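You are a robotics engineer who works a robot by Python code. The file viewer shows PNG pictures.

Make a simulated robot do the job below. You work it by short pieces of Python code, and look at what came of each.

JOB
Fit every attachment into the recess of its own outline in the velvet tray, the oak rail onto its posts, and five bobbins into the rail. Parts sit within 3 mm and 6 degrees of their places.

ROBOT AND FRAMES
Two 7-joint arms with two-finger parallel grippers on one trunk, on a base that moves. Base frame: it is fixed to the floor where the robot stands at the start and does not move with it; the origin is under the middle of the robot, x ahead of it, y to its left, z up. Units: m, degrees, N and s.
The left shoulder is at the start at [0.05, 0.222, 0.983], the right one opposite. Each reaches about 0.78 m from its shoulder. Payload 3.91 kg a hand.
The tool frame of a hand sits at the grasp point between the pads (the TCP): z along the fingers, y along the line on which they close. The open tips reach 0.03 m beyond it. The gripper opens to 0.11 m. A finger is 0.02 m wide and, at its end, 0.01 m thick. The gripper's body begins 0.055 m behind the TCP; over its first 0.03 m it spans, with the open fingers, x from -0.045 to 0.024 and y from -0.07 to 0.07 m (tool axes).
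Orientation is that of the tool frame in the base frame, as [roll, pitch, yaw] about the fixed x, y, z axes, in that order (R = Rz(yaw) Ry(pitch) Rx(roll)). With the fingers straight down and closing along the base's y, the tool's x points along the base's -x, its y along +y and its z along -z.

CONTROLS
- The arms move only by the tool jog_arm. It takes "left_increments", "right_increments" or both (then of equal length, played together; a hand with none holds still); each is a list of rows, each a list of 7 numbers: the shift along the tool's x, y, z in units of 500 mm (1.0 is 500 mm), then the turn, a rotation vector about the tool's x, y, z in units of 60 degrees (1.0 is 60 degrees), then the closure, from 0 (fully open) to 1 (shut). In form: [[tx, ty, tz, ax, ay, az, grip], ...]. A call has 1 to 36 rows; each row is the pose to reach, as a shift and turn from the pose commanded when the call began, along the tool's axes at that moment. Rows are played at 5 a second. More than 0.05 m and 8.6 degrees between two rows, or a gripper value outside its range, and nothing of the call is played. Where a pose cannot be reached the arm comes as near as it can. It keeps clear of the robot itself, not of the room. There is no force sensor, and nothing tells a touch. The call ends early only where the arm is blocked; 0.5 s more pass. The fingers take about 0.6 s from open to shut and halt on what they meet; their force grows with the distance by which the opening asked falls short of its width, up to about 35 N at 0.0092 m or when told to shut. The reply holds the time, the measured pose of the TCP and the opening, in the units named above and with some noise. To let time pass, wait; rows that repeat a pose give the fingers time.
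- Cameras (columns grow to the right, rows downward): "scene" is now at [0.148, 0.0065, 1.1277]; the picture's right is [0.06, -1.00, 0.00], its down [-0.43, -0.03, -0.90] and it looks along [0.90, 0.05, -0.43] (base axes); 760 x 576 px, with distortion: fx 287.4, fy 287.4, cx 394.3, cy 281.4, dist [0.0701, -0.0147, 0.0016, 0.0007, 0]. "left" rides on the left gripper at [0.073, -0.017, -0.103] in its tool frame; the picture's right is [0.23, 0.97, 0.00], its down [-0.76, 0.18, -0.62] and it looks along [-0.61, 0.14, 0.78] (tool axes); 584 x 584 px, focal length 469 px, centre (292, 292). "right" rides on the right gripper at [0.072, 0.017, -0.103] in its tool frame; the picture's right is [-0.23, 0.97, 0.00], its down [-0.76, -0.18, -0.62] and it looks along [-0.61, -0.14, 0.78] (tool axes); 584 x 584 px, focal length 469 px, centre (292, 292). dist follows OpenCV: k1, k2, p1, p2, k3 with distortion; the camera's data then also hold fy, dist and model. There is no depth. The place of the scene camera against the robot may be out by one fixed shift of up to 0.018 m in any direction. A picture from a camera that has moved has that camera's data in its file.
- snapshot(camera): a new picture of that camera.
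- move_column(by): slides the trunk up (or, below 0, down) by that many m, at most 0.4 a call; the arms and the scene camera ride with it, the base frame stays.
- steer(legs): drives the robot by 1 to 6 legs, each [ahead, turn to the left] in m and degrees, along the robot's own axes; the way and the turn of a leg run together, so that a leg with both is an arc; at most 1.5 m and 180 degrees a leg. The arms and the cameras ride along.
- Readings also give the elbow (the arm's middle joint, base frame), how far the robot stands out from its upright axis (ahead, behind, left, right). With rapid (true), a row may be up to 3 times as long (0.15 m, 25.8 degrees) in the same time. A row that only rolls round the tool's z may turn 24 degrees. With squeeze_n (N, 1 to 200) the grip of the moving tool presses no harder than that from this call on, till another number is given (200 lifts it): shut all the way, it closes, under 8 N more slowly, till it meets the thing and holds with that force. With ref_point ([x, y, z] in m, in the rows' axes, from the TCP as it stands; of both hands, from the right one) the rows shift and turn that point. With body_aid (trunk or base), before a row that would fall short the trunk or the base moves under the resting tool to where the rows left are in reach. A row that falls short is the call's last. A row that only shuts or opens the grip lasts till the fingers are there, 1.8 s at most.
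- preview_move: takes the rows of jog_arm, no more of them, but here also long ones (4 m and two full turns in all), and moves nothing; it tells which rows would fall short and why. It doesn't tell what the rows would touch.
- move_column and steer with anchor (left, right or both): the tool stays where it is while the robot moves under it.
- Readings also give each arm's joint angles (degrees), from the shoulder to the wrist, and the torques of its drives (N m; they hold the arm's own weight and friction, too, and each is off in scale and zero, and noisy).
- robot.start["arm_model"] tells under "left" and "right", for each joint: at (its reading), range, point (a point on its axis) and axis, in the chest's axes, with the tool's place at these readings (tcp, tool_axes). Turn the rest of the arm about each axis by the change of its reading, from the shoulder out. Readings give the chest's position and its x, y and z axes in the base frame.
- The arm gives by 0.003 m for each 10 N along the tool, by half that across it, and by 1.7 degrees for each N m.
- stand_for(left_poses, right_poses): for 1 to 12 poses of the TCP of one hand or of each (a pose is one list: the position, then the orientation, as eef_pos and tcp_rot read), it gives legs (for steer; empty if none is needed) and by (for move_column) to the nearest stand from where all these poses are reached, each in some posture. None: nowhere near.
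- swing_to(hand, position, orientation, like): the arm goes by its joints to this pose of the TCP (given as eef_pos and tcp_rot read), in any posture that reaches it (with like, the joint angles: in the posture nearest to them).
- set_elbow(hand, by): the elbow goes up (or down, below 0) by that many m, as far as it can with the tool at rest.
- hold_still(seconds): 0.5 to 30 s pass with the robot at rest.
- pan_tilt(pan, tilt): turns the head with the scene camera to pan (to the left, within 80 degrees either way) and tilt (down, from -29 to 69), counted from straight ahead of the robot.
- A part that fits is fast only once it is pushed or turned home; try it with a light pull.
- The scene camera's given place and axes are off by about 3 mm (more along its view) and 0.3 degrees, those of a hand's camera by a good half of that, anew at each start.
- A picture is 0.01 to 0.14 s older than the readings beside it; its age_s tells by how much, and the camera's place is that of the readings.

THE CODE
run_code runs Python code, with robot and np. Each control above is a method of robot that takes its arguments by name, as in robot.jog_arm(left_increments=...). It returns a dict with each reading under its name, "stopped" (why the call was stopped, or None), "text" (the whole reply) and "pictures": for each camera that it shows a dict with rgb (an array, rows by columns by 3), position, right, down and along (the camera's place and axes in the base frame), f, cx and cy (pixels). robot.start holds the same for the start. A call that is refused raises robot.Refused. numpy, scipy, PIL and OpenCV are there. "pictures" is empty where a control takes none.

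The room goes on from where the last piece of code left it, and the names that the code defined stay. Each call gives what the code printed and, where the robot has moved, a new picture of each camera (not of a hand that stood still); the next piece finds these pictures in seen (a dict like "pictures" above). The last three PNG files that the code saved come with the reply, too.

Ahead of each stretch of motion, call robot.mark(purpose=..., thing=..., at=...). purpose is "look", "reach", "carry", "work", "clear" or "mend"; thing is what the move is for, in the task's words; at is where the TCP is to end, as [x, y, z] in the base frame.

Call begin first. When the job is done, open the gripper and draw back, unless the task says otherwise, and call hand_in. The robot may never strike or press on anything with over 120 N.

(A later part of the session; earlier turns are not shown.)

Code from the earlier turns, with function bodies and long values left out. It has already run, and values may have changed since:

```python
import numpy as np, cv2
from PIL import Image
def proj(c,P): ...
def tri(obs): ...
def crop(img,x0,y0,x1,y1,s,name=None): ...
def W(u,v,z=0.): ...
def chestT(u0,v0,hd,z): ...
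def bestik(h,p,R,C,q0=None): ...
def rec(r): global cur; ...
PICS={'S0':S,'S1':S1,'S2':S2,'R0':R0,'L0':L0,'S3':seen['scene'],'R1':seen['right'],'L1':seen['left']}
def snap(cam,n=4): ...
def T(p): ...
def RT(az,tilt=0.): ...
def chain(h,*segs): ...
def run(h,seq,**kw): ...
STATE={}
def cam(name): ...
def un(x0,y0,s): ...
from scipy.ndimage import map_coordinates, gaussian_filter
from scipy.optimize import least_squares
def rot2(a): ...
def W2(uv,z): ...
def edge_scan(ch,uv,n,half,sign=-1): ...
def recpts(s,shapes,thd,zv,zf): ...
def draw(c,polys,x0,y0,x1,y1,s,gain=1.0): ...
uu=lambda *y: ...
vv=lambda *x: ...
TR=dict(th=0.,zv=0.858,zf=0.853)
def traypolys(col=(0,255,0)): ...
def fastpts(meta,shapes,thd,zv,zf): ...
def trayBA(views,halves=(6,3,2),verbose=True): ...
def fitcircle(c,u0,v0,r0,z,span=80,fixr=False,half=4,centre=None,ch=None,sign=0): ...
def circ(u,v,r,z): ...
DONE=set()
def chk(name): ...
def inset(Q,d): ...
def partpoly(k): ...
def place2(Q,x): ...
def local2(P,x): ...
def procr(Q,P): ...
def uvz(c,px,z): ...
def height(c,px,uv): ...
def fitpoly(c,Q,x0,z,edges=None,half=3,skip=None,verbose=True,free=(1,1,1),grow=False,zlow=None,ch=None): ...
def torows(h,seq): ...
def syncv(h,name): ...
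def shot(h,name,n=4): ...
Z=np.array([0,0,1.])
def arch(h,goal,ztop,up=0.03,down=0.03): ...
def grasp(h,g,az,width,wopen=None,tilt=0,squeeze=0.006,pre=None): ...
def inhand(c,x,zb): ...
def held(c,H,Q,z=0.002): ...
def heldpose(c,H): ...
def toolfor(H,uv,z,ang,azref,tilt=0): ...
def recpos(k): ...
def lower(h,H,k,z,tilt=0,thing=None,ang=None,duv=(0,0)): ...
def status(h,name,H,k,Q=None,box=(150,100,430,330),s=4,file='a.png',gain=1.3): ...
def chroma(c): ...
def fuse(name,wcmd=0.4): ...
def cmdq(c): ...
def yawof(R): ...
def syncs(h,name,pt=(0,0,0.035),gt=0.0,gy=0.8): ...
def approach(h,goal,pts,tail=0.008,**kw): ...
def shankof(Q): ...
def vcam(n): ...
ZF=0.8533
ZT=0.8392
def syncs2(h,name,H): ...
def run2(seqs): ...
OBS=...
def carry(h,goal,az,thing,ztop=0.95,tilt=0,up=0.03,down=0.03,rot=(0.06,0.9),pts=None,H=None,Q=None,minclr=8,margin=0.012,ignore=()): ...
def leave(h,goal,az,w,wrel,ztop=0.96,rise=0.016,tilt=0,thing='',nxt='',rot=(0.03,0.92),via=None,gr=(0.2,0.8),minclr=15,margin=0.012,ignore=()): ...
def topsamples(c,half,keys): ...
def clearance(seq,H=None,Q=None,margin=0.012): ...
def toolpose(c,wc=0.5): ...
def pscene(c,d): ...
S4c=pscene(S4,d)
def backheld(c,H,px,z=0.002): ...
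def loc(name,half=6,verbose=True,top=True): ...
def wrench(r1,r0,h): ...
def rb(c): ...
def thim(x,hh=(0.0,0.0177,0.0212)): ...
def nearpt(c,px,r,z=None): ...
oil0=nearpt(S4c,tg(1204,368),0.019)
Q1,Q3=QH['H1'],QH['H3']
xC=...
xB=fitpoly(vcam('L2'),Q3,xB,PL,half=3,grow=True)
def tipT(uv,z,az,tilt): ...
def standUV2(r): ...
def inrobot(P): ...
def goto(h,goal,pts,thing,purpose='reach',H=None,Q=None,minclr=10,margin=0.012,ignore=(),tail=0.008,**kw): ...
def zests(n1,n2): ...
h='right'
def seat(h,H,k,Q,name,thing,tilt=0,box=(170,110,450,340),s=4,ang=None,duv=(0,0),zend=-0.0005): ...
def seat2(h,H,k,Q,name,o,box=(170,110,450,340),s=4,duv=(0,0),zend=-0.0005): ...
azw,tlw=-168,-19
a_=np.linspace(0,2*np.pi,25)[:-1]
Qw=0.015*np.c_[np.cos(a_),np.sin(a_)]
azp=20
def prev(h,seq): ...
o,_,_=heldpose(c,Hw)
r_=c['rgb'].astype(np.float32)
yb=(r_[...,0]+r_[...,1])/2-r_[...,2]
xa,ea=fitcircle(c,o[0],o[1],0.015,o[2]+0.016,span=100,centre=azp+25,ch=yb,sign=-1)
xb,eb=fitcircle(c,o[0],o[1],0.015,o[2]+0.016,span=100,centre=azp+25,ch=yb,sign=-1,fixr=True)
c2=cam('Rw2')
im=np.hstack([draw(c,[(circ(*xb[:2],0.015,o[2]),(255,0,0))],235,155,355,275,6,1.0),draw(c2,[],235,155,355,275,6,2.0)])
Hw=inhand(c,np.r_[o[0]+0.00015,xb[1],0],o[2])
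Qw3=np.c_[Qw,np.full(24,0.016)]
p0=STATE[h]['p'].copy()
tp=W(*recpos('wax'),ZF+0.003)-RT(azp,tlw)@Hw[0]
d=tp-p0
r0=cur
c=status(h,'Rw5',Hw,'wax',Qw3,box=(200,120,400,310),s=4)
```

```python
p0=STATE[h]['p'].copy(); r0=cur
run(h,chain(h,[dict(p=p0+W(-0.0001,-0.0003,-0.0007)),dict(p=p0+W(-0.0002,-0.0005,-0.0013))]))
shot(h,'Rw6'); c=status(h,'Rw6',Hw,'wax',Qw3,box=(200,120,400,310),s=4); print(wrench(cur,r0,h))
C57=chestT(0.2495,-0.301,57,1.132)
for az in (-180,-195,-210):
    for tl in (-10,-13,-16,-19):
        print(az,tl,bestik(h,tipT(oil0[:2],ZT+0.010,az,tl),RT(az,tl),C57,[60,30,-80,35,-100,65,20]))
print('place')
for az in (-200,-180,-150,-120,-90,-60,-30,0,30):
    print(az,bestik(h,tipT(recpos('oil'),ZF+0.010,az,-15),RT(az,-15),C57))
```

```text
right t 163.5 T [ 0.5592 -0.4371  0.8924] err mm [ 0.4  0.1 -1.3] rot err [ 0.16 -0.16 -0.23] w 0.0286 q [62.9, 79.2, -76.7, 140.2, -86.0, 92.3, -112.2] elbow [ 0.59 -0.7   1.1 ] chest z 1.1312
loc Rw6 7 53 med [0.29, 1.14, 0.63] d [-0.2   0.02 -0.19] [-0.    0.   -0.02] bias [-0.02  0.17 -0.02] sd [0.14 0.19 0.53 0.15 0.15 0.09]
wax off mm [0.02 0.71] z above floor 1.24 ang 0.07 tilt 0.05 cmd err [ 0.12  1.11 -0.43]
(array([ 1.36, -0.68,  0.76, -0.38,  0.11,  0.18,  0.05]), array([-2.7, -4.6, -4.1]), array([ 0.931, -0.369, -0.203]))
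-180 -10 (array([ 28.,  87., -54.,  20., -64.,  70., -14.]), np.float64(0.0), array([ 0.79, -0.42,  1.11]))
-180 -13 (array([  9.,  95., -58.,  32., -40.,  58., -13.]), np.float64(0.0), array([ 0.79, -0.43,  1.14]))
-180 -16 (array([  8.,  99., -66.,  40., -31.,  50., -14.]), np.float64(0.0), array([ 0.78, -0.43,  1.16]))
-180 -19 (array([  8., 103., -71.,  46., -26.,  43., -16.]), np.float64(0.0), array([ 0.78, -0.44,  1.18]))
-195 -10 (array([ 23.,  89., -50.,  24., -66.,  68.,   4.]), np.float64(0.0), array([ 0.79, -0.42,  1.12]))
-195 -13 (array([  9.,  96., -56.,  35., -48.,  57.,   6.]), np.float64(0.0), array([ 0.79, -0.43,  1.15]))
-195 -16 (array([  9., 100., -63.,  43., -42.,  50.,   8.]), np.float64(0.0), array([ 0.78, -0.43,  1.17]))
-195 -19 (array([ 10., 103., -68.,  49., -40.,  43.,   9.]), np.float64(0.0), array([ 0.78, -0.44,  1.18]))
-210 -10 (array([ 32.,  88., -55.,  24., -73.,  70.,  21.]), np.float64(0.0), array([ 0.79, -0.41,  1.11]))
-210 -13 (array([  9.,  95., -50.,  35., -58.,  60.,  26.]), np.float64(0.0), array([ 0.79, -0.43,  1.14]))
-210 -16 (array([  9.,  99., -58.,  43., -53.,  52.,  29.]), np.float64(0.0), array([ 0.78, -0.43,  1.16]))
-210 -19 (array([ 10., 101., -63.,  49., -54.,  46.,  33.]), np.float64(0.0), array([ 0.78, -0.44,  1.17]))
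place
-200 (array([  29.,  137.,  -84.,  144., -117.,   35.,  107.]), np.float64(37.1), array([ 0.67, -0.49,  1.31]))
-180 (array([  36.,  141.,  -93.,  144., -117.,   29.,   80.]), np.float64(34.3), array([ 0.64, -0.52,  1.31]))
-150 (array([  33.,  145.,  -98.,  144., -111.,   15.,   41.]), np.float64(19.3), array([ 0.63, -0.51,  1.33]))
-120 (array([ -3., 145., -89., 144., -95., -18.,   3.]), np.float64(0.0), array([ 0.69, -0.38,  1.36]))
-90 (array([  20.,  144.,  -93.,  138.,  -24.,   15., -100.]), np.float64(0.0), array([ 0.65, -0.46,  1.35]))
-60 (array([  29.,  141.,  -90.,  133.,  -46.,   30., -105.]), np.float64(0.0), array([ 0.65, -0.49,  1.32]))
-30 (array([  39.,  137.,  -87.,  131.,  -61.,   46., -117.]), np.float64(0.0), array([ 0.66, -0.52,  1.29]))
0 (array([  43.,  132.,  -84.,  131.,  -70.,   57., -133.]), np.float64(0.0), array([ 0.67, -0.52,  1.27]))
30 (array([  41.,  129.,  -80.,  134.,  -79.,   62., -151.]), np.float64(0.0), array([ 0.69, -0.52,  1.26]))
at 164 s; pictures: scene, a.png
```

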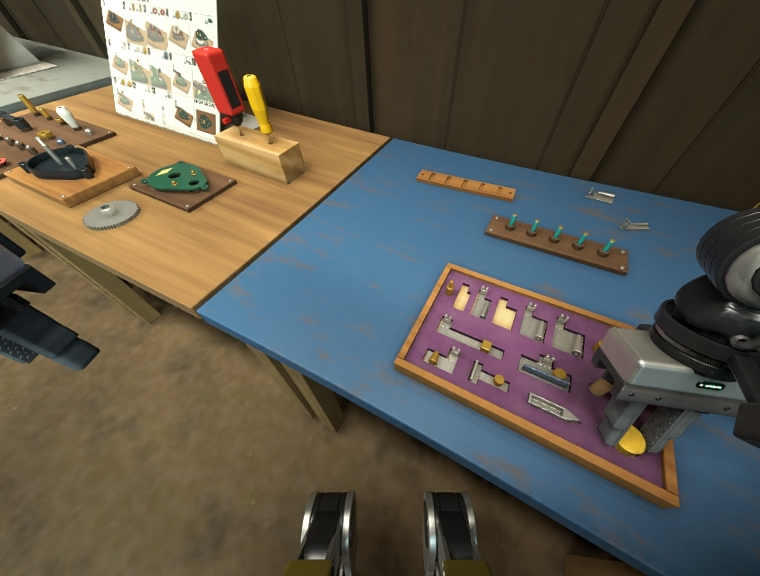

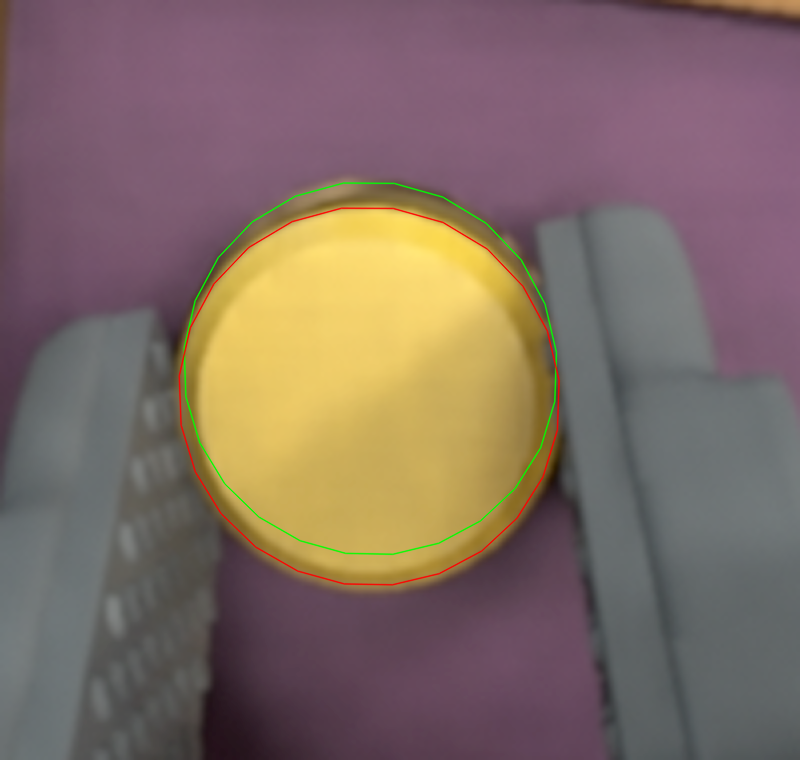

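```python
DONE.add('wax')
C=(np.array(cur['chest position']),np.array(cur['chest axes']).T)
for az in (-180,-192):
    for tl in (-21,-23,-25,-27):
        print(az,tl,bestik(h,tipT(oil0[:2]+[0.004,0],ZT+0.010,az,tl),RT(az,tl),C,[60,30,-80,35,-100,65,20]))
print('place')
for az in (-120,-110,-100,-90,-70):
    print(az,bestik(h,tipT(recpos('oil'),ZF+0.010,az,-24),RT(az,-24),C))
ims=[]
for n in PICS:
    try: c=cam(n) if PICS[n].get('hand') else None
    except Exception: c=None
    if c is None: continue
    P=W(*oil0[:2],ZT+0.03); 
    if (P-c['position'])@c['along']<0.05: continue
    uv=proj(c,P)[0]
    if 20<uv[0]<564 and 20<uv[1]<350: print(n,uv.round(),np.linalg.norm(P-c['position']).round(2))
sc=snap('scene',4); Image.fromarray(np.hstack([crop(S4c['rgb'],*(np.r_[proj(S4c,W(*oil0[:2],ZT+0.03))[0]-30,proj(S4c,W(*oil0[:2],ZT+0.03))[0]+30].astype(int)),10)])).save('a.png')
```

```text
-180 -21 (array([ 79.,  47., -80.,  15., -91.,  62.,  -6.]), np.float64(0.0), array([ 0.75, -0.46,  1.09]))
-180 -23 (array([ 77.,  53., -80.,  26., -93.,  60.,   0.]), np.float64(0.0), array([ 0.74, -0.49,  1.09]))
-180 -25 (array([ 76.,  56., -80.,  33., -95.,  57.,   4.]), np.float64(0.0), array([ 0.74, -0.51,  1.09]))
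-180 -27 (array([ 74.,  58., -79.,  38., -96.,  55.,   7.]), np.float64(0.0), array([ 0.73, -0.52,  1.09]))
-192 -21 (array([ 79.,  48., -83.,  19., -95.,  62.,  12.]), np.float64(0.0), array([ 0.75, -0.46,  1.09]))
-192 -23 (array([ 78.,  52., -84.,  28., -98.,  60.,  18.]), np.float64(0.0), array([ 0.74, -0.49,  1.09]))
-192 -25 (array([  77.,   55.,  -84.,   35., -100.,   58.,   22.]), np.float64(0.0), array([ 0.74, -0.5 ,  1.09]))
-192 -27 (array([  76.,   57.,  -83.,   40., -102.,   56.,   25.]), np.float64(0.0), array([ 0.74, -0.51,  1.09]))
place
-120 (array([  33.,  107.,  -59.,  138., -102.,   39.,    7.]), np.float64(0.0), array([ 0.6 , -0.67,  1.2 ]))
-110 (array([ 31., 107., -56., 135., -91.,  39., -11.]), np.float64(0.0), array([ 0.6 , -0.67,  1.2 ]))
-100 (array([ 30., 106., -55., 132., -83.,  42., -29.]), np.float64(0.0), array([ 0.61, -0.67,  1.19]))
-90 (array([ 27., 105., -51., 129., -76.,  45., -43.]), np.float64(0.0), array([ 0.61, -0.66,  1.19]))
-70 (array([ 20.,  99., -40., 122., -69.,  57., -66.]), np.float64(0.0), array([ 0.63, -0.66,  1.17]))
at 164 s; pictures: a.png
```

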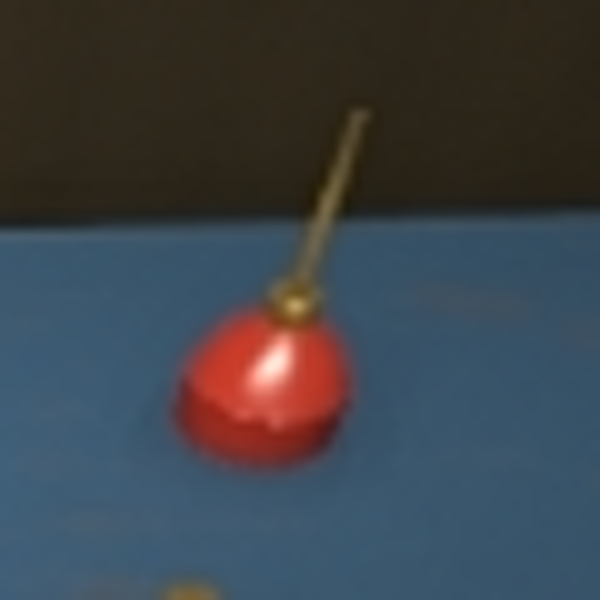

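```python
OBS['spout0']=(1.035,-0.604,0.003,0.917); OBS['oil0']=(1.035,-0.604,0.012,0.872)
azo,tlo=-190,-24
goal=tipT((1.037,-0.604),ZT+0.052,azo,tlo); print(T(goal))
p=STATE[h]['p']; d=goal-p; d[2]=0
via=[p+Z*0.06,np.r_[(p+0.1*d)[:2],0.995],np.r_[(p+0.55*d)[:2],0.99],np.r_[(p+0.97*d)[:2],0.985]]
ok=leave(h,goal,azo,0.062,0.034,rise=0.022,tilt=tlo,thing='wax',nxt='oil can',rot=(0.08,0.88),via=via)
if ok:
    shot(h,'Ro1'); fuse('Ro1',0.5); c=cam('Ro1')
    Image.fromarray(draw(c,[(circ(1.035,-0.604,0.019,ZT),(255,255,0)),(circ(1.035,-0.604,0.019,ZT+0.010),(0,255,0))],150,60,430,340,3)).save('a.png')
```

```text
[ 1.02498328 -0.60188113  0.91860636]
rows 37 clearance {'needle': 27, 'postR': 118, 'oil0': 107, 'spout0': 62}
right t 164.3 T [ 0.5592 -0.4371  0.8923] err mm [ 0.4  0.1 -1.4] rot err [ 0.16 -0.16 -0.23] w 0.0339 q [62.9, 79.2, -76.7, 140.2, -86.0, 92.3, -112.2] elbow [ 0.59 -0.7   1.1 ] chest z 1.1311
right t 172.6 T [ 1.0243 -0.6011  0.9183] err mm [-0.7  0.8 -0.3] rot err [ 0.09 -0.02 -0.06] w 0.0618 q [73.3, 55.9, -61.0, 38.6, -114.9, 69.1, 18.6] elbow [ 0.66 -0.61  1.09] chest z 1.1305
at 173 s; pictures: scene, right, a.png
```

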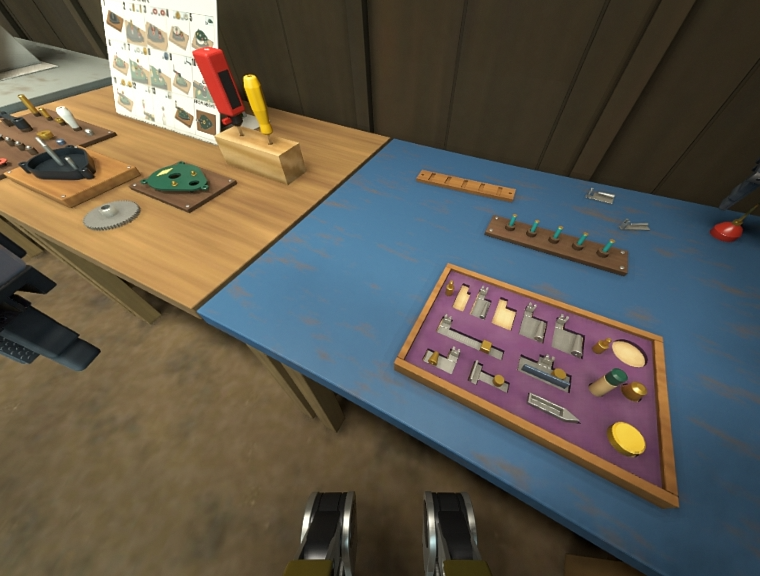

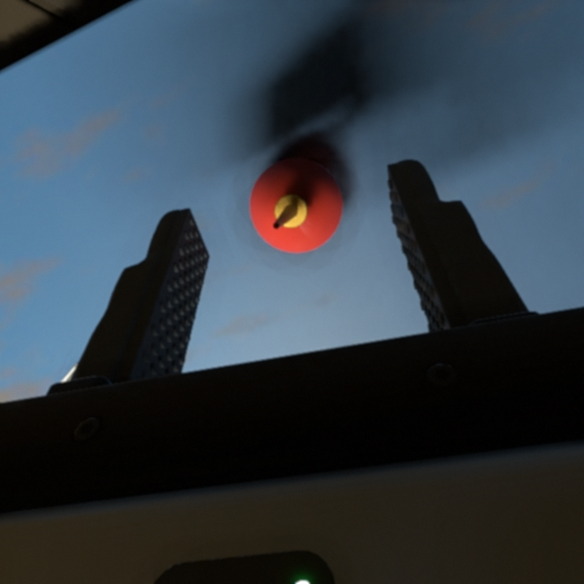

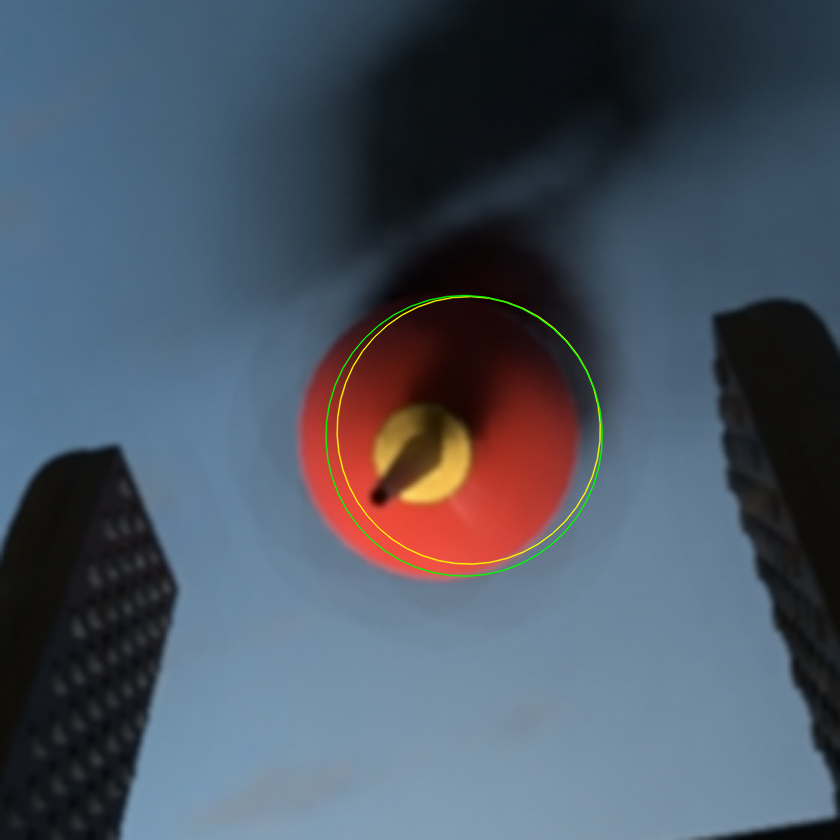

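```python
c=cam('Ro1'); print(T(c['position']))
def redch(c): r_=c['rgb'].astype(np.float32); return r_[...,0]-r_[...,2]
for z in (0.008,0.010,0.012):
    print(z,fitcircle(c,1.034,-0.6008,0.019,ZT+z,span=105,centre=azo+20,ch=redch(c),sign=-1,half=5))
xo,_=fitcircle(c,1.034,-0.6008,0.019,ZT+0.010,span=105,centre=azo+20,ch=redch(c),sign=-1,half=5)
print('spout top',height(c,un(150,60,3)(378,497),xo[:2]))
sc=snap('scene',8)
im1=crop(sc['rgb'],700,195,756,251,12)
uv=proj(S4c,W(*xo[:2],ZT+0.02))[0].astype(int)
im2=draw(S4c,[(circ(*xo[:2],0.019,ZT),(0,255,0)),(circ(*xo[:2],0.019,ZT+0.010),(0,255,255))],uv[0]-21,uv[1]-21,uv[0]+21,uv[1]+21,16)
Image.fromarray(np.hstack([im1,im2])).save('a.png')
```

```text
[ 1.04506578 -0.62242735  1.04440181]
0.008 (array([ 1.03609745, -0.60040996,  0.01940007]), 0.028976965953517356)
0.01 (array([ 1.03618759, -0.60063139,  0.01920111]), 0.03052732197341105)
0.012 (array([ 1.03628252, -0.60085494,  0.01900818]), 0.026115448956693196)
spout top (np.float64(0.9128353290805937), np.float64(0.0070616043723747916))
at 173 s; pictures: a.png
```

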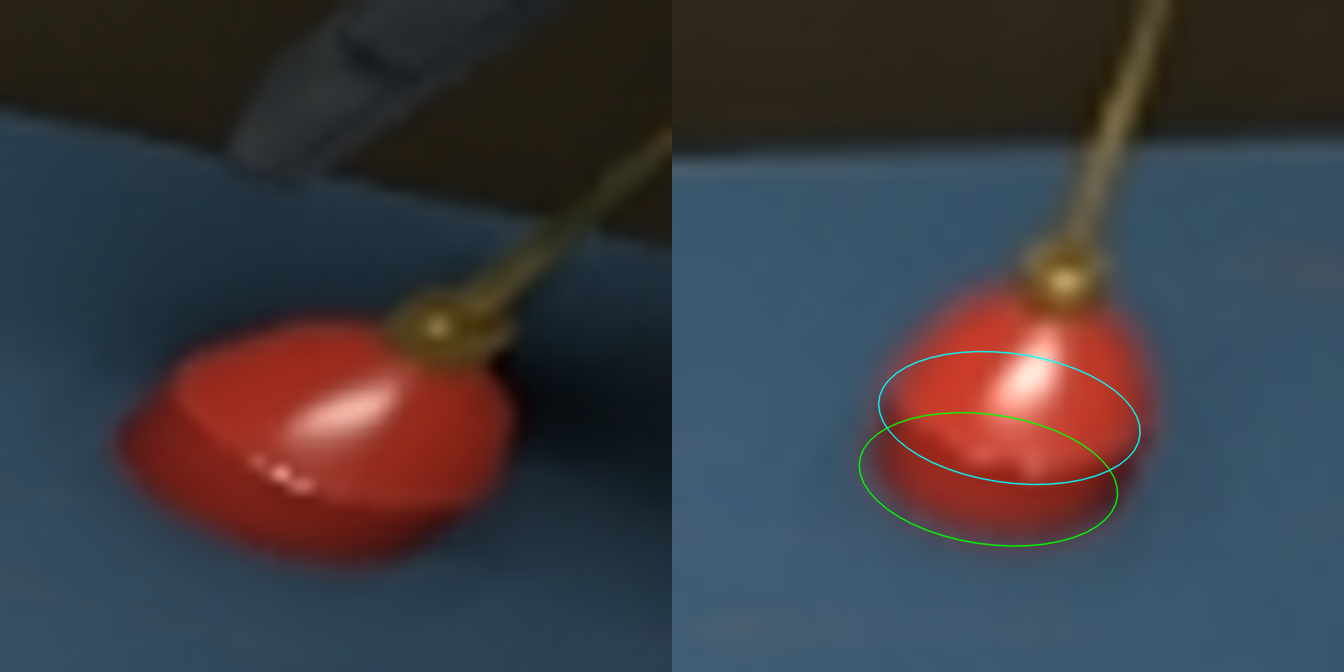

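```python
syncs(h,'Ro1',gt=0.6)
co=np.array([1.0362,-0.6007]); fwd=np.array([np.cos(np.radians(azo+180)),np.sin(np.radians(azo+180))])
g=tipT(co+0.0045*fwd,ZT+0.0087,azo,tlo)
robot.mark(purpose="reach",thing="oil can",at=g.tolist())
grasp(h,g,azo,0.038,wopen=0.048,tilt=tlo,squeeze=0.006)
shot(h,'Ro2'); fuse('Ro2',0.5); c=cam('Ro2')
xo2,e=fitcircle(c,*co,0.019,ZT+0.010,span=50,centre=azo,ch=redch(c),sign=-1,fixr=True); print(xo2,e)
Image.fromarray(draw(c,[(circ(*xo2[:2],0.019,ZT),(255,255,0)),(circ(*xo2[:2],0.019,ZT+0.010),(0,255,0))],190,110,410,330,4,1.6)).save('a.png')
```

```text
sync [-0.63  0.35  0.4 ] [ 0.09 -0.01 -0.  ]
right t 174.4 T [ 1.0293 -0.5993  0.8758] err mm [0.7 0.1 0.5] rot err [ 0.09 -0.02 -0.06] w 0.0368 q [70.3, 51.7, -60.9, 31.0, -113.8, 63.1, 15.7] elbow [ 0.67 -0.59  1.07] chest z 1.1305
[ 1.03533436 -0.60002643  0.019     ] 0.045992750960407267
at 174 s; pictures: scene, right, a.png
```

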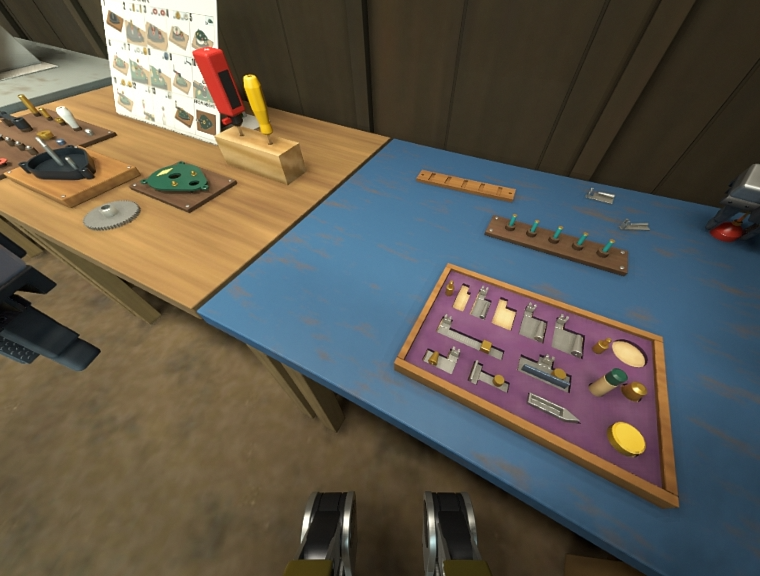

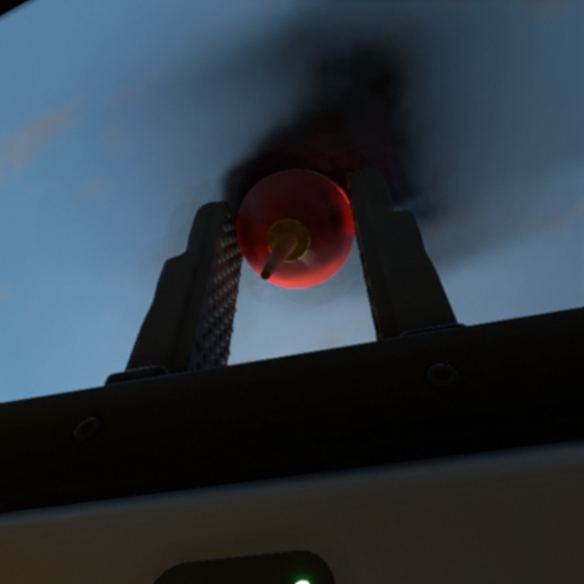

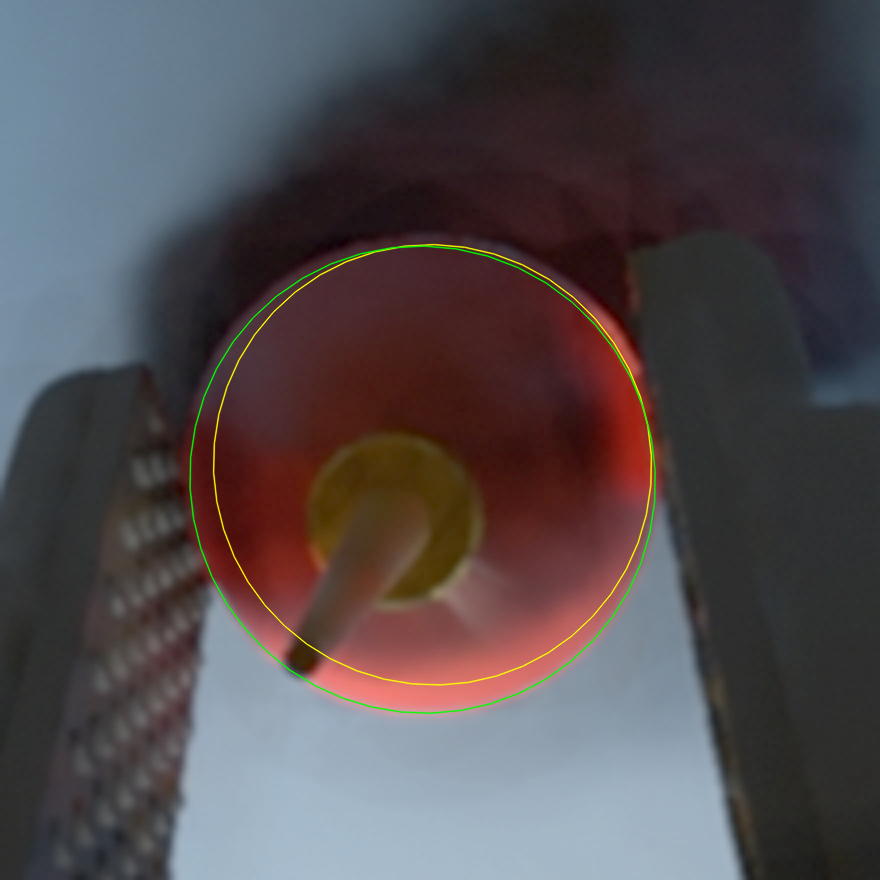

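```python
r_=c['rgb'].astype(np.float32); lr=np.log(gaussian_filter(r_[...,0],0.7)+4)*60
print(T(c['position']))
xa,ea=fitcircle(c,1.036,-0.6002,0.0195,ZT+0.010,span=55,centre=azo,ch=redch(c),sign=-1)
xb,eb=fitcircle(c,1.036,-0.6002,0.0195,ZT+0.010,span=55,centre=azo+180,ch=lr,sign=-1)
print(xa,ea,xb,eb)
# both arcs together
def arcs(c,x,z,specs):
    X=[];
    for cen,span,ch in specs:
        a=np.radians(cen+np.linspace(-span,span,31)); D=np.c_[np.cos(a),np.sin(a)]
        uv=proj(c,W2(x[:2]+x[2]*D,z)); N=proj(c,W2(x[:2]+(x[2]+1e-4)*D,z))-uv; N/=np.linalg.norm(N,axis=1,keepdims=True)
        o,g=edge_scan(ch,uv,N,3,-1); X.append(uv+o[:,None]*N)
    P=uvz(c,np.vstack(X),z); s=least_squares(lambda x:1000*(np.linalg.norm(P-x[:2],axis=1)-x[2]),x,loss='cauchy',f_scale=0.1); return s.x,np.median(np.abs(s.fun))
xo2,e=arcs(c,np.array([1.036,-0.6002,0.0195]),ZT+0.010,[(azo,55,redch(c)),(azo+180,55,lr)]); print(xo2,e)
print('spout',height(c,un(190,110,4)(301,660),xo2[:2]),uvz(c,un(190,110,4)(301,660),0.9128))
print('collar',uvz(c,un(190,110,4)(395,519),0.872))
c1=cam('Ro1'); print('collar before',uvz(c1,un(150,60,3)(422,454),0.872), tri([(c1,un(150,60,3)(422,454)),(c,un(190,110,4)(395,519))]))
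```

```text
[ 1.04952747 -0.62027706  1.00102507]
[ 1.03557582 -0.6000358   0.01922161] 0.026046920148383675 [ 1.03508142 -0.60024541  0.02012733] 0.0827689223804211
[ 1.03582313 -0.6001573   0.01945193] 0.04521848094724695
spout (np.float64(0.9139786336585756), np.float64(0.10793357193728362)) [[ 1.03554743 -0.59994686]]
collar [[ 1.03600093 -0.60063501]]
collar before [[ 1.0363021 -0.6009002]] (array([ 1.11029509, -0.45152512,  0.87839806]), [0.14205715189903445, 0.18923152975465873])
at 174 s; pictures: none, as the robot has not moved
```

```python
Ho=inhand(c,np.array([1.0358,-0.6002,0]),ZT); print(Ho[0])
Qo=0.019*np.c_[np.cos(a_),np.sin(a_)]; Qo3=np.c_[Qo,np.full(24,0.010)]
OBS.pop('oil0'); OBS.pop('spout0')
azp=-100
tp=W(*recpos('oil'),TR['zv']+0.0045)-RT(azp,tlo)@Ho[0]; print(T(tp))
p=STATE[h]['p']; d=tp-p; d[2]=0
pts=[p+Z*0.03,np.r_[(p+0.12*d)[:2],0.95],np.r_[(p+0.6*d)[:2],0.965],np.r_[(p+0.98*d)[:2],0.965],tp+Z*0.03,tp]
ok=carry(h,tp,azp,'oil can',tilt=tlo,pts=pts,rot=(0.05,0.85),H=Ho,Q=Qo,minclr=8,margin=0.005)
if ok:
    shot(h,'Ro3'); c=status(h,'Ro3',Ho,'oil',Qo3,box=(170,100,430,340),s=4)
```

```text
[-0.00846388 -0.00027449  0.03611277]
[ 0.66988224 -0.45358367  0.90043692]
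rows 20 clearance {'postR': 131}
right t 178.7 T [ 0.6706 -0.4537  0.8989] err mm [ 0.7 -0.2 -1.5] rot err [ 0.18 -0.12 -0.04] w 0.0368 q [54.8, 102.7, -73.4, 132.3, -85.9, 49.6, -26.3] elbow [ 0.5  -0.76  1.17] chest z 1.1326
loc Ro3 1 88 med [1.22, 0.34] d [ 0.22 -0.08 -0.42] [-0.02 -0.02 -0.1 ] bias [0.01 0.07 0.  ] sd [0.21 0.18 0.41 0.14 0.14 0.09]
oil off mm [ 0.46 -0.28] z above floor 9.4 ang 89.92 tilt 0.31 cmd err [ 0.34 -0.36 -1.32]
at 179 s; pictures: scene, right, a.png
```

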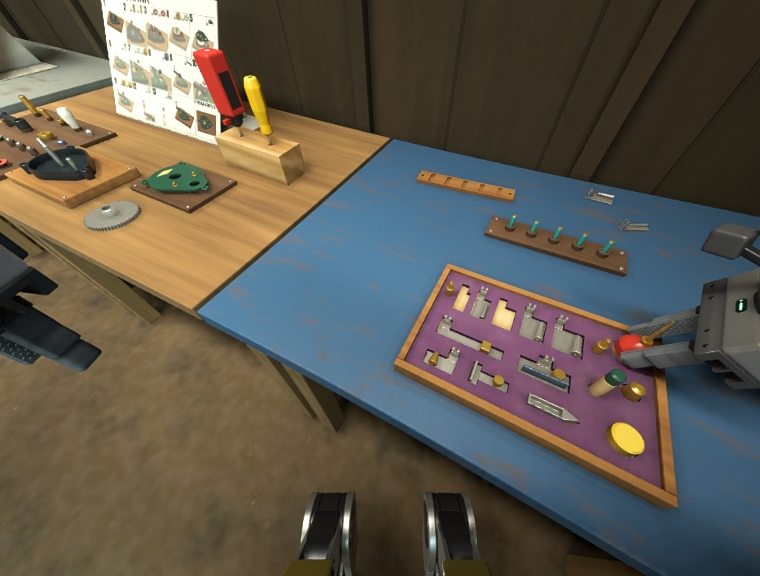

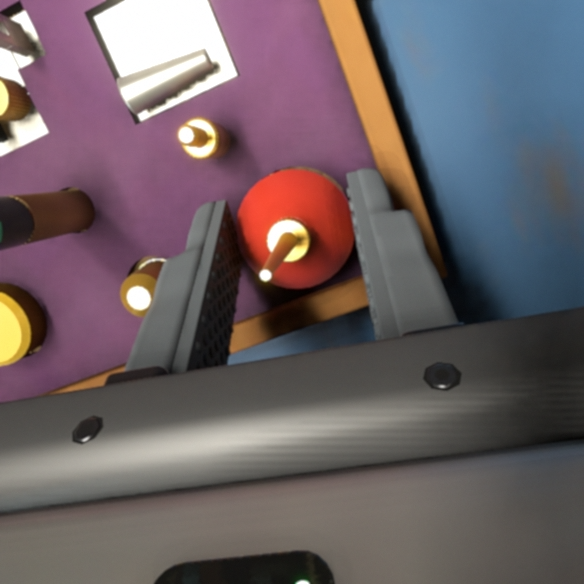

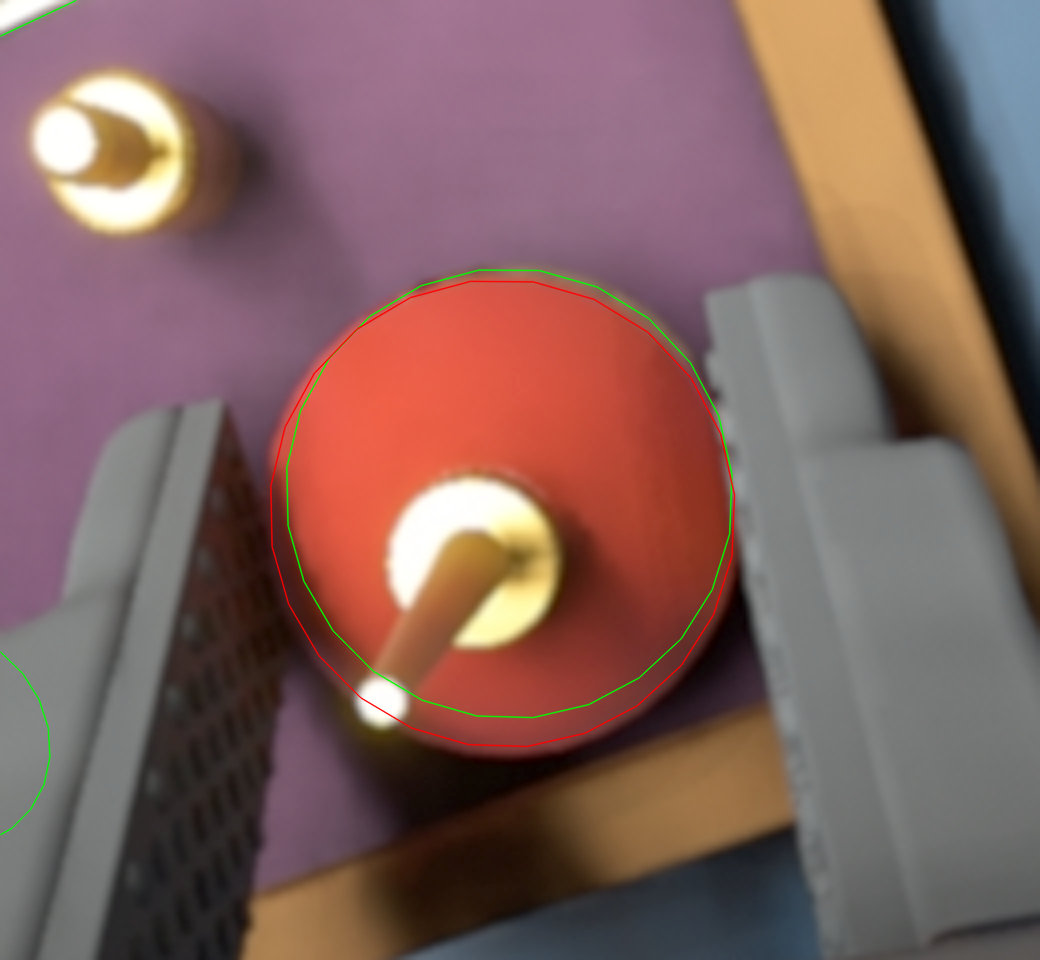

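```python
c=vcam('Ro3'); o,_,_=heldpose(c,Ho); r_=c['rgb'].astype(np.float32); rg=r_[...,0]-r_[...,2]
x,e=arcs(c,np.array([o[0],o[1],0.0193]),o[2]+0.010,[(azp+15,40,rg),(azp+180-15,50,rg),(azp-75,20,rg)]); print(x,e,1000*(x[:2]-recpos('oil')))
u=un(170,100,4)
print('rim inner',uvz(c,[u(735,0),u(825,270)],0.8655),'outer',uvz(c,[u(878,0),u(1038,440)],0.8655))
print('right rim inner',uvz(c,[u(255,900),u(765,705)],0.8655))
p,R=c['tp']
for pt in [(-.01,-.0286,.03),(.01,-.0286,.03),(-.01,.0286,.03),(.01,.0286,.03),(-.01,-.036,.012),(-.01,.036,.012)]: print(pt,T(p+R@np.array(pt)).round(4))
print('spout',uvz(c,u(382,701),o[2]+0.074))
```

```text
[ 0.67113257 -0.44719828  0.01942011] 0.06871658244916173 [ 0.31270989 -0.51284679]
rim inner [[ 0.70297904 -0.41648811]
 [ 0.70259739 -0.43848638]] outer [[ 0.71320817 -0.42078794]
 [ 0.71409739 -0.45772252]]
right rim inner [[ 0.6366282  -0.47143042]
 [ 0.68574318 -0.47075587]]
(-0.01, -0.0286, 0.03) [ 0.6427 -0.4458  0.8676]
(0.01, -0.0286, 0.03) [ 0.6459 -0.4279  0.8758]
(-0.01, 0.0286, 0.03) [ 0.699  -0.4559  0.8677]
(0.01, 0.0286, 0.03) [ 0.7022 -0.4379  0.8759]
(-0.01, -0.036, 0.012) [ 0.6341 -0.4518  0.884 ]
(-0.01, 0.036, 0.012) [ 0.705  -0.4644  0.8842]
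spout [[ 0.67077111 -0.44734329]]
at 179 s; pictures: none, as the robot has not moved
```

```python
Ho=inhand(c,np.r_[x[:2],0],o[2])
syncs(h,'Ro3',pt=Ho[0],gy=0.3)
p0=STATE[h]['p'].copy(); tp=W(*recpos('oil'),ZF+0.0036)-RT(azp,tlo)@Ho[0]; d=tp-p0; print(T(d)*1000)
robot.mark(purpose="carry",thing="oil can",at=(tp-Z*0.002).tolist()); r0=cur
run(h,chain(h,[dict(p=p0+d*[1,1,0.1]),dict(p=p0+d*[1,1,0.4]),dict(p=p0+d*[1,1,0.7]),dict(p=tp)]))
shot(h,'Ro4'); c=status(h,'Ro4',Ho,'oil',Qo3,box=(170,100,430,340),s=4); print(wrench(cur,r0,h))
```

```text
sync [ 0.46 -0.28 -1.3 ] [ 0.14 -0.17 -0.12]
[-0.30851906  0.5123487  -5.80239404]
right t 179.8 T [ 0.6692 -0.453   0.8939] err mm [-0.9  0.3  0.6] rot err [ 0.18 -0.12 -0.04] w 0.0368 q [54.2, 102.2, -74.0, 132.0, -86.8, 48.7, -26.2] elbow [ 0.5  -0.75  1.16] chest z 1.1326
loc Ro4 0 81 med [0.41] d [ 0.87 -0.01 -0.55] [-0.02 -0.04 -0.06] bias [0.   0.02 0.  ] sd [0.21 0.17 0.42 0.14 0.14 0.09]
oil off mm [ 0.51 -0.15] z above floor 3.87 ang 0.04 tilt 0.04 cmd err [ 0.4  -0.26  0.25]
(array([ 0.3 ,  0.22, -0.36, -0.34,  0.01, -0.04,  0.06]), array([-0.2,  1.1,  0.8]), array([-0.273, -0.003,  0.042]))
at 180 s; pictures: scene, right, a.png
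```

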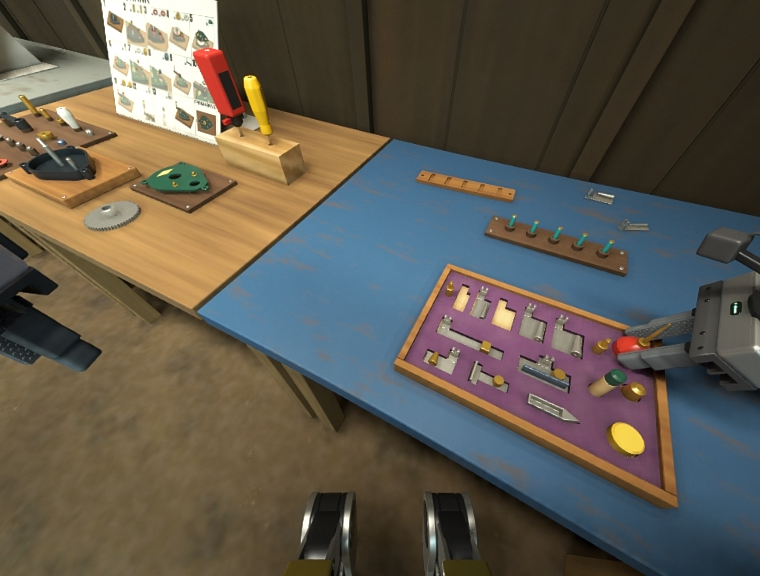

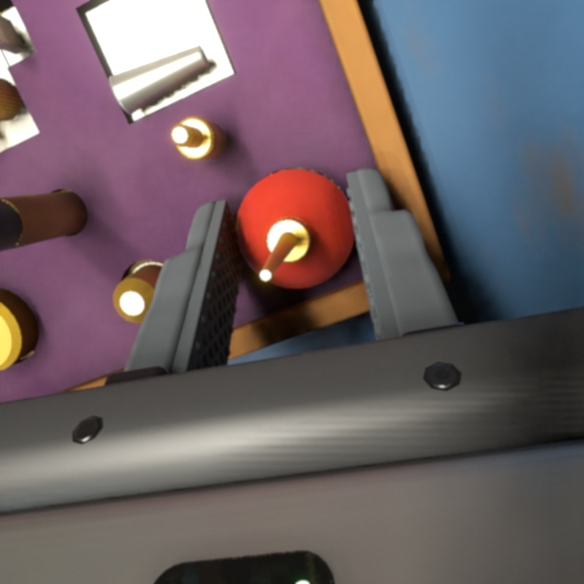

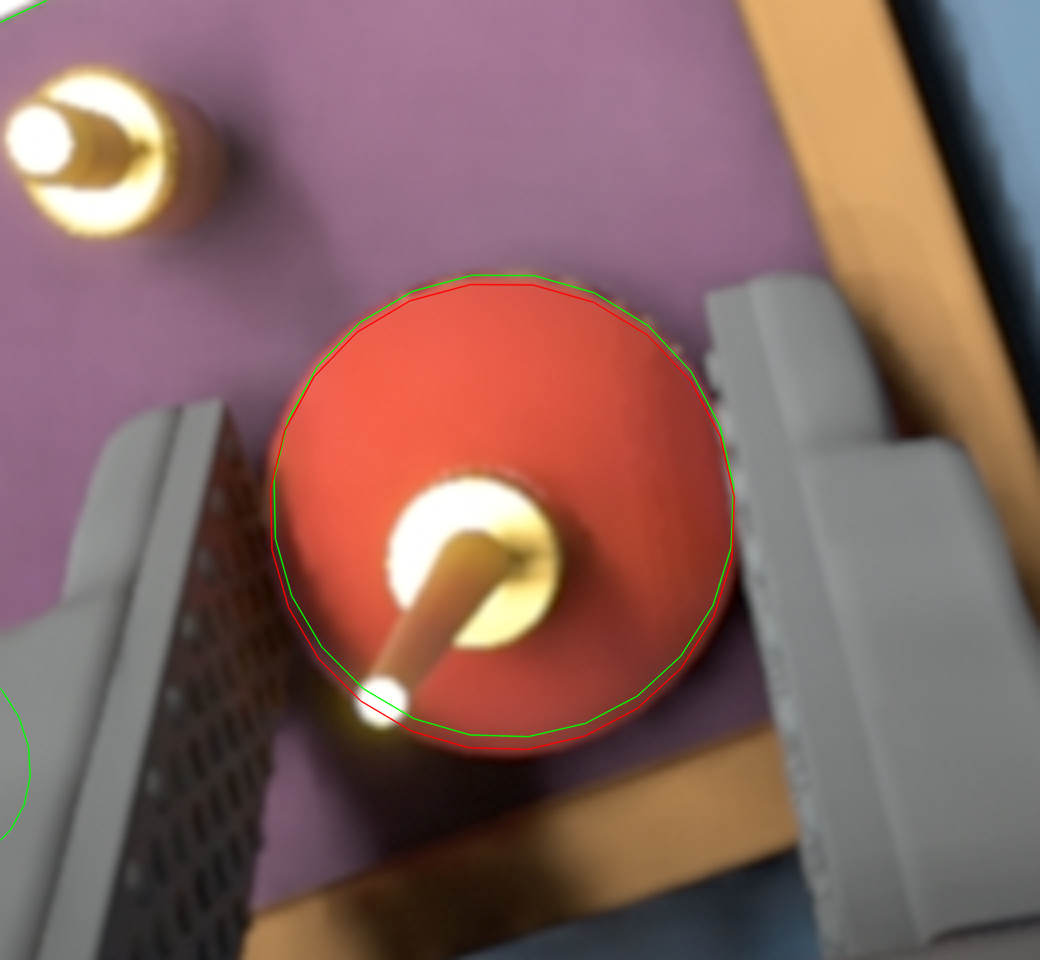

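```python
p0=STATE[h]['p'].copy(); r0=cur
run(h,chain(h,[dict(p=p0+W(-0.0002,0.0001,-0.0014)),dict(p=p0+W(-0.0003,0.0001,-0.0027))]))
shot(h,'Ro5'); c=status(h,'Ro5',Ho,'oil',Qo3,box=(170,100,430,340),s=4); print(wrench(cur,r0,h))
print(xC,Q1,shankof(Q1)); print(xB,Q3,shankof(Q3))
```

```text
right t 180.4 T [ 0.6685 -0.454   0.8928] err mm [-1.2 -0.7  2.2] rot err [ 0.26 -0.23 -0.08] w 0.0368 q [53.9, 102.2, -74.3, 132.0, -87.0, 48.1, -26.2] elbow [ 0.5  -0.75  1.16] chest z 1.1327
loc Ro5 0 81 med [0.29] d [ 0.89 -0.46 -0.5 ] [-0.03 -0.03 -0.06] bias [0.   0.01 0.  ] sd [0.21 0.17 0.41 0.14 0.14 0.09]
oil off mm [ 0.22 -0.16] z above floor 2.29 ang -0.06 tilt 0.15 cmd err [ 0.33 -0.41  1.36]
(array([-1.08,  0.07, -1.19,  0.72,  0.08,  0.35, -0.09]), array([3.7, 1.5, 2.3]), array([-0.255,  0.372,  0.046]))
[  0.99215173  -0.45756585 118.89737419] [[ 0.0216197   0.00884513]
 [ 0.0216197  -0.00102582]
 [ 0.00785731 -0.00102582]
 [ 0.00785731 -0.00701931]
 [-0.030277   -0.00701931]
 [-0.030277    0.00884513]] [0.0183197  0.00390965]
[ 1.07240882 -0.39021717 86.27651207] [[ 0.02170905  0.0121969 ]
 [ 0.02170905  0.00233412]
 [ 0.00775159  0.00233412]
 [ 0.00775159 -0.01373101]
 [-0.03026064 -0.01373101]
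 [-0.03026064  0.0121969 ]] [0.01840905 0.00726551]
at 180 s; pictures: scene, a.png
```

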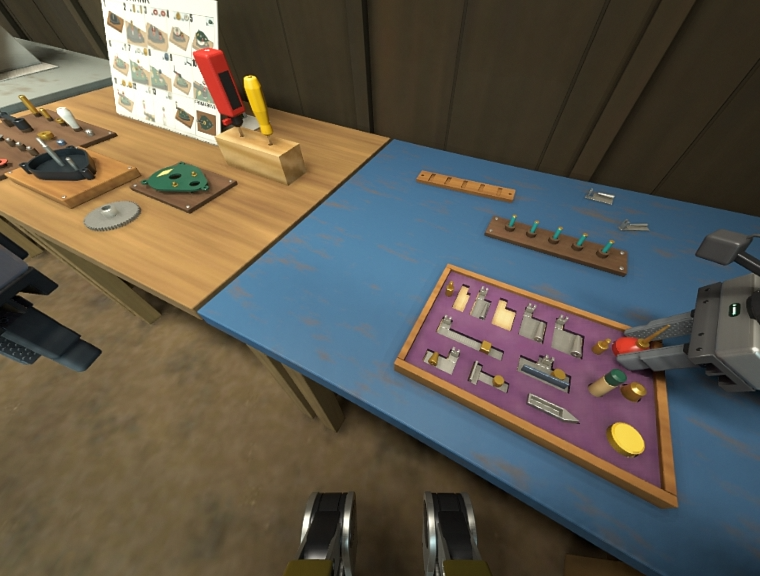

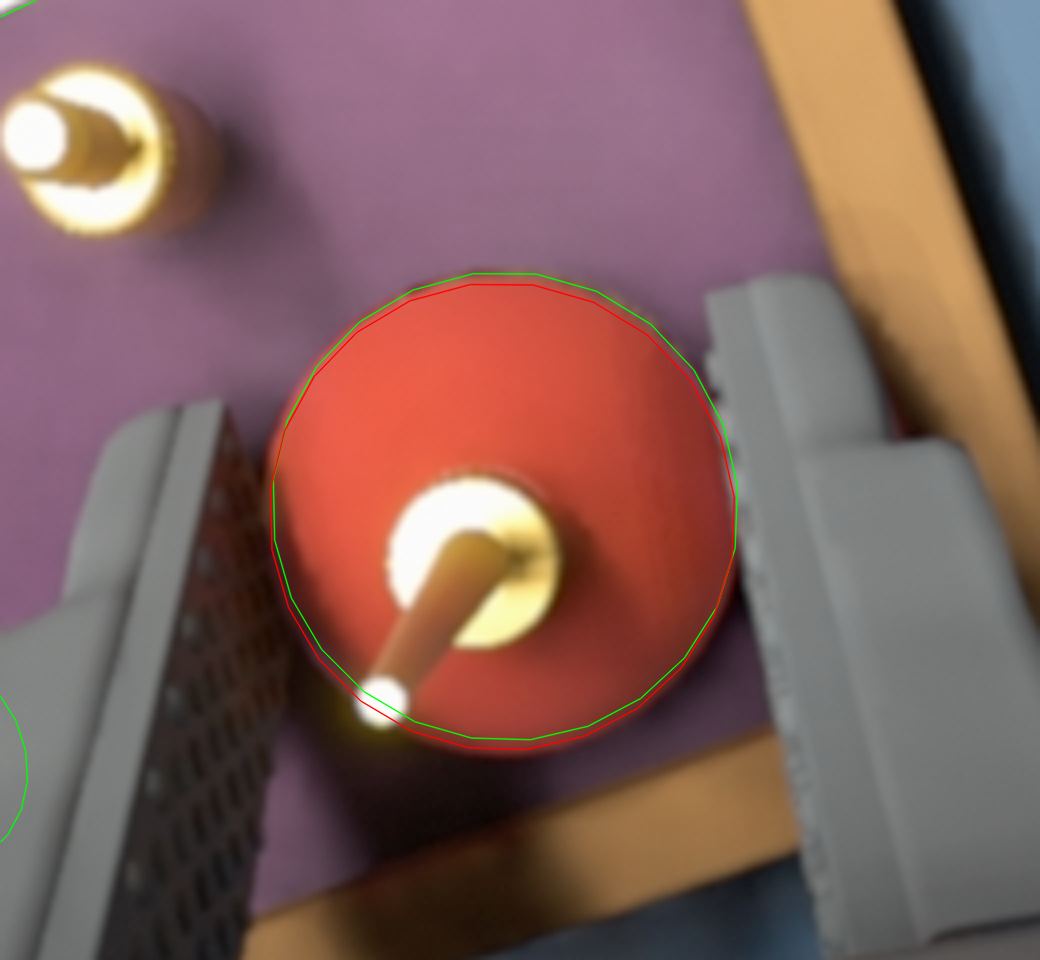

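```python
DONE.add('oil')
OBS['spout']=(0.6708,-0.4467,0.003,0.928); OBS['oil']=(0.6708,-0.4467,0.006,0.888)
sC=place2(shankof(Q1),xC)[0]; print(sC)
azc=xC[2]-180
goal=W(0.958,sC[1],ZT+0.055+0.03)
p=STATE[h]['p']; d=goal-p; d[2]=0
via=[p+Z*0.075,np.r_[(p+0.04*d)[:2],1.0],np.r_[(p+0.5*d)[:2],0.985],np.r_[(p+0.92*d)[:2],0.965]]
keep=dict(STATE[h]); 
seq=chain(h,[dict(p=p+Z*0.008,w=0.042),dict(p=p+Z*0.022,w=0.042)],*approach(h,goal,via+[goal+Z*0.015,goal],az=azc,tilt=0,w=0.035,rot=(0.25,0.9),gr=(0.4,0.9)))
print(len(seq),clearance(seq,margin=0.008),prev(h,seq))
for s in seq: print(T(s['p']).round(3),round(s['az']),round(s['tilt']),round(s['w'],3))
```

```text
[ 0.97987603 -0.44341651]
18 {'postR': 112, 'spout': 11, 'oil': 51, 'bob4': 56, 'bob3': 119} every row is in reach
[ 0.67  -0.453  0.899] -100 -24 0.042
[ 0.67  -0.453  0.913] -100 -24 0.042
[ 0.67  -0.453  0.929] -100 -24 0.042
[ 0.672 -0.453  0.955] -100 -24 0.042
[ 0.69  -0.453  0.985] -100 -24 0.042
[ 0.728 -0.451  0.992] -97 -22 0.042
[ 0.766 -0.45   0.99 ] -91 -19 0.042
[ 0.799 -0.449  0.986] -85 -15 0.041
[ 0.829 -0.448  0.982] -78 -11 0.039
[ 0.86  -0.447  0.977] -72 -7 0.038
[ 0.894 -0.446  0.97 ] -66 -3 0.036
[ 0.922 -0.445  0.962] -62 -1 0.035
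[ 0.942 -0.444  0.953] -61 0 0.035
[ 0.955 -0.444  0.942] -61 0 0.035
[ 0.958 -0.443  0.932] -61 0 0.035
[ 0.958 -0.443  0.927] -61 0 0.035
[ 0.958 -0.443  0.925] -61 0 0.035
[ 0.958 -0.443  0.924] -61 0 0.035
at 180 s; pictures: scene
```

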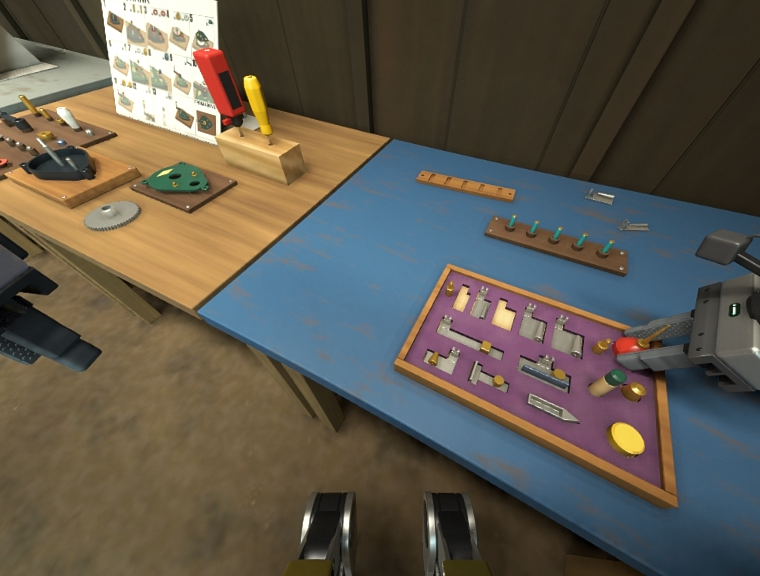

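```python
via=[p+Z*0.095,np.r_[(p+0.02*d)[:2],1.008],np.r_[(p+0.5*d)[:2],0.995],np.r_[(p+0.92*d)[:2],0.965]]
robot.mark(purpose="clear",thing="oil can",at=(p+Z*0.08).tolist())
run(h,chain(h,[dict(p=p+Z*0.001,w=0.042)]))
seq=chain(h,[dict(p=p+Z*0.008),dict(p=p+Z*0.022)],dict(pts=via+[goal+Z*0.015,goal],az=azc,tilt=0,w=0.035,rot=(0.27,0.9),gr=(0.45,0.9),vend=0.004))
cl=clearance(seq,margin=0.008); t=prev(h,seq); print(len(seq),cl,t)
if min(cl.values())>18 and 'every row' in t:
    robot.mark(purpose="reach",thing="small hemmer",at=W(*sC,ZT+0.038).tolist()); run(h,seq); shot(h,'RC0')
```

```text
right t 181.2 T [ 0.6672 -0.4522  0.892 ] err mm [-2.6  1.1  0.4] rot err [-0.02 -0.09  0.06] w 0.0421 q [53.9, 102.2, -74.1, 132.2, -87.3, 48.5, -25.9] elbow [ 0.5  -0.75  1.16] chest z 1.1326
15 {'postR': 112, 'spout': 28, 'oil': 59, 'bob4': 58, 'bob3': 119} every row is in reach
right t 184.8 T [ 0.9567 -0.4426  0.9238] err mm [-1.3  0.9 -0.4] rot err [-0.3  -0.28  0.2 ] w 0.035 q [79.2, 42.3, -65.2, 40.6, -108.7, 94.9, -96.2] elbow [ 0.68 -0.54  1.09] chest z 1.132
at 185 s; pictures: scene, right
```

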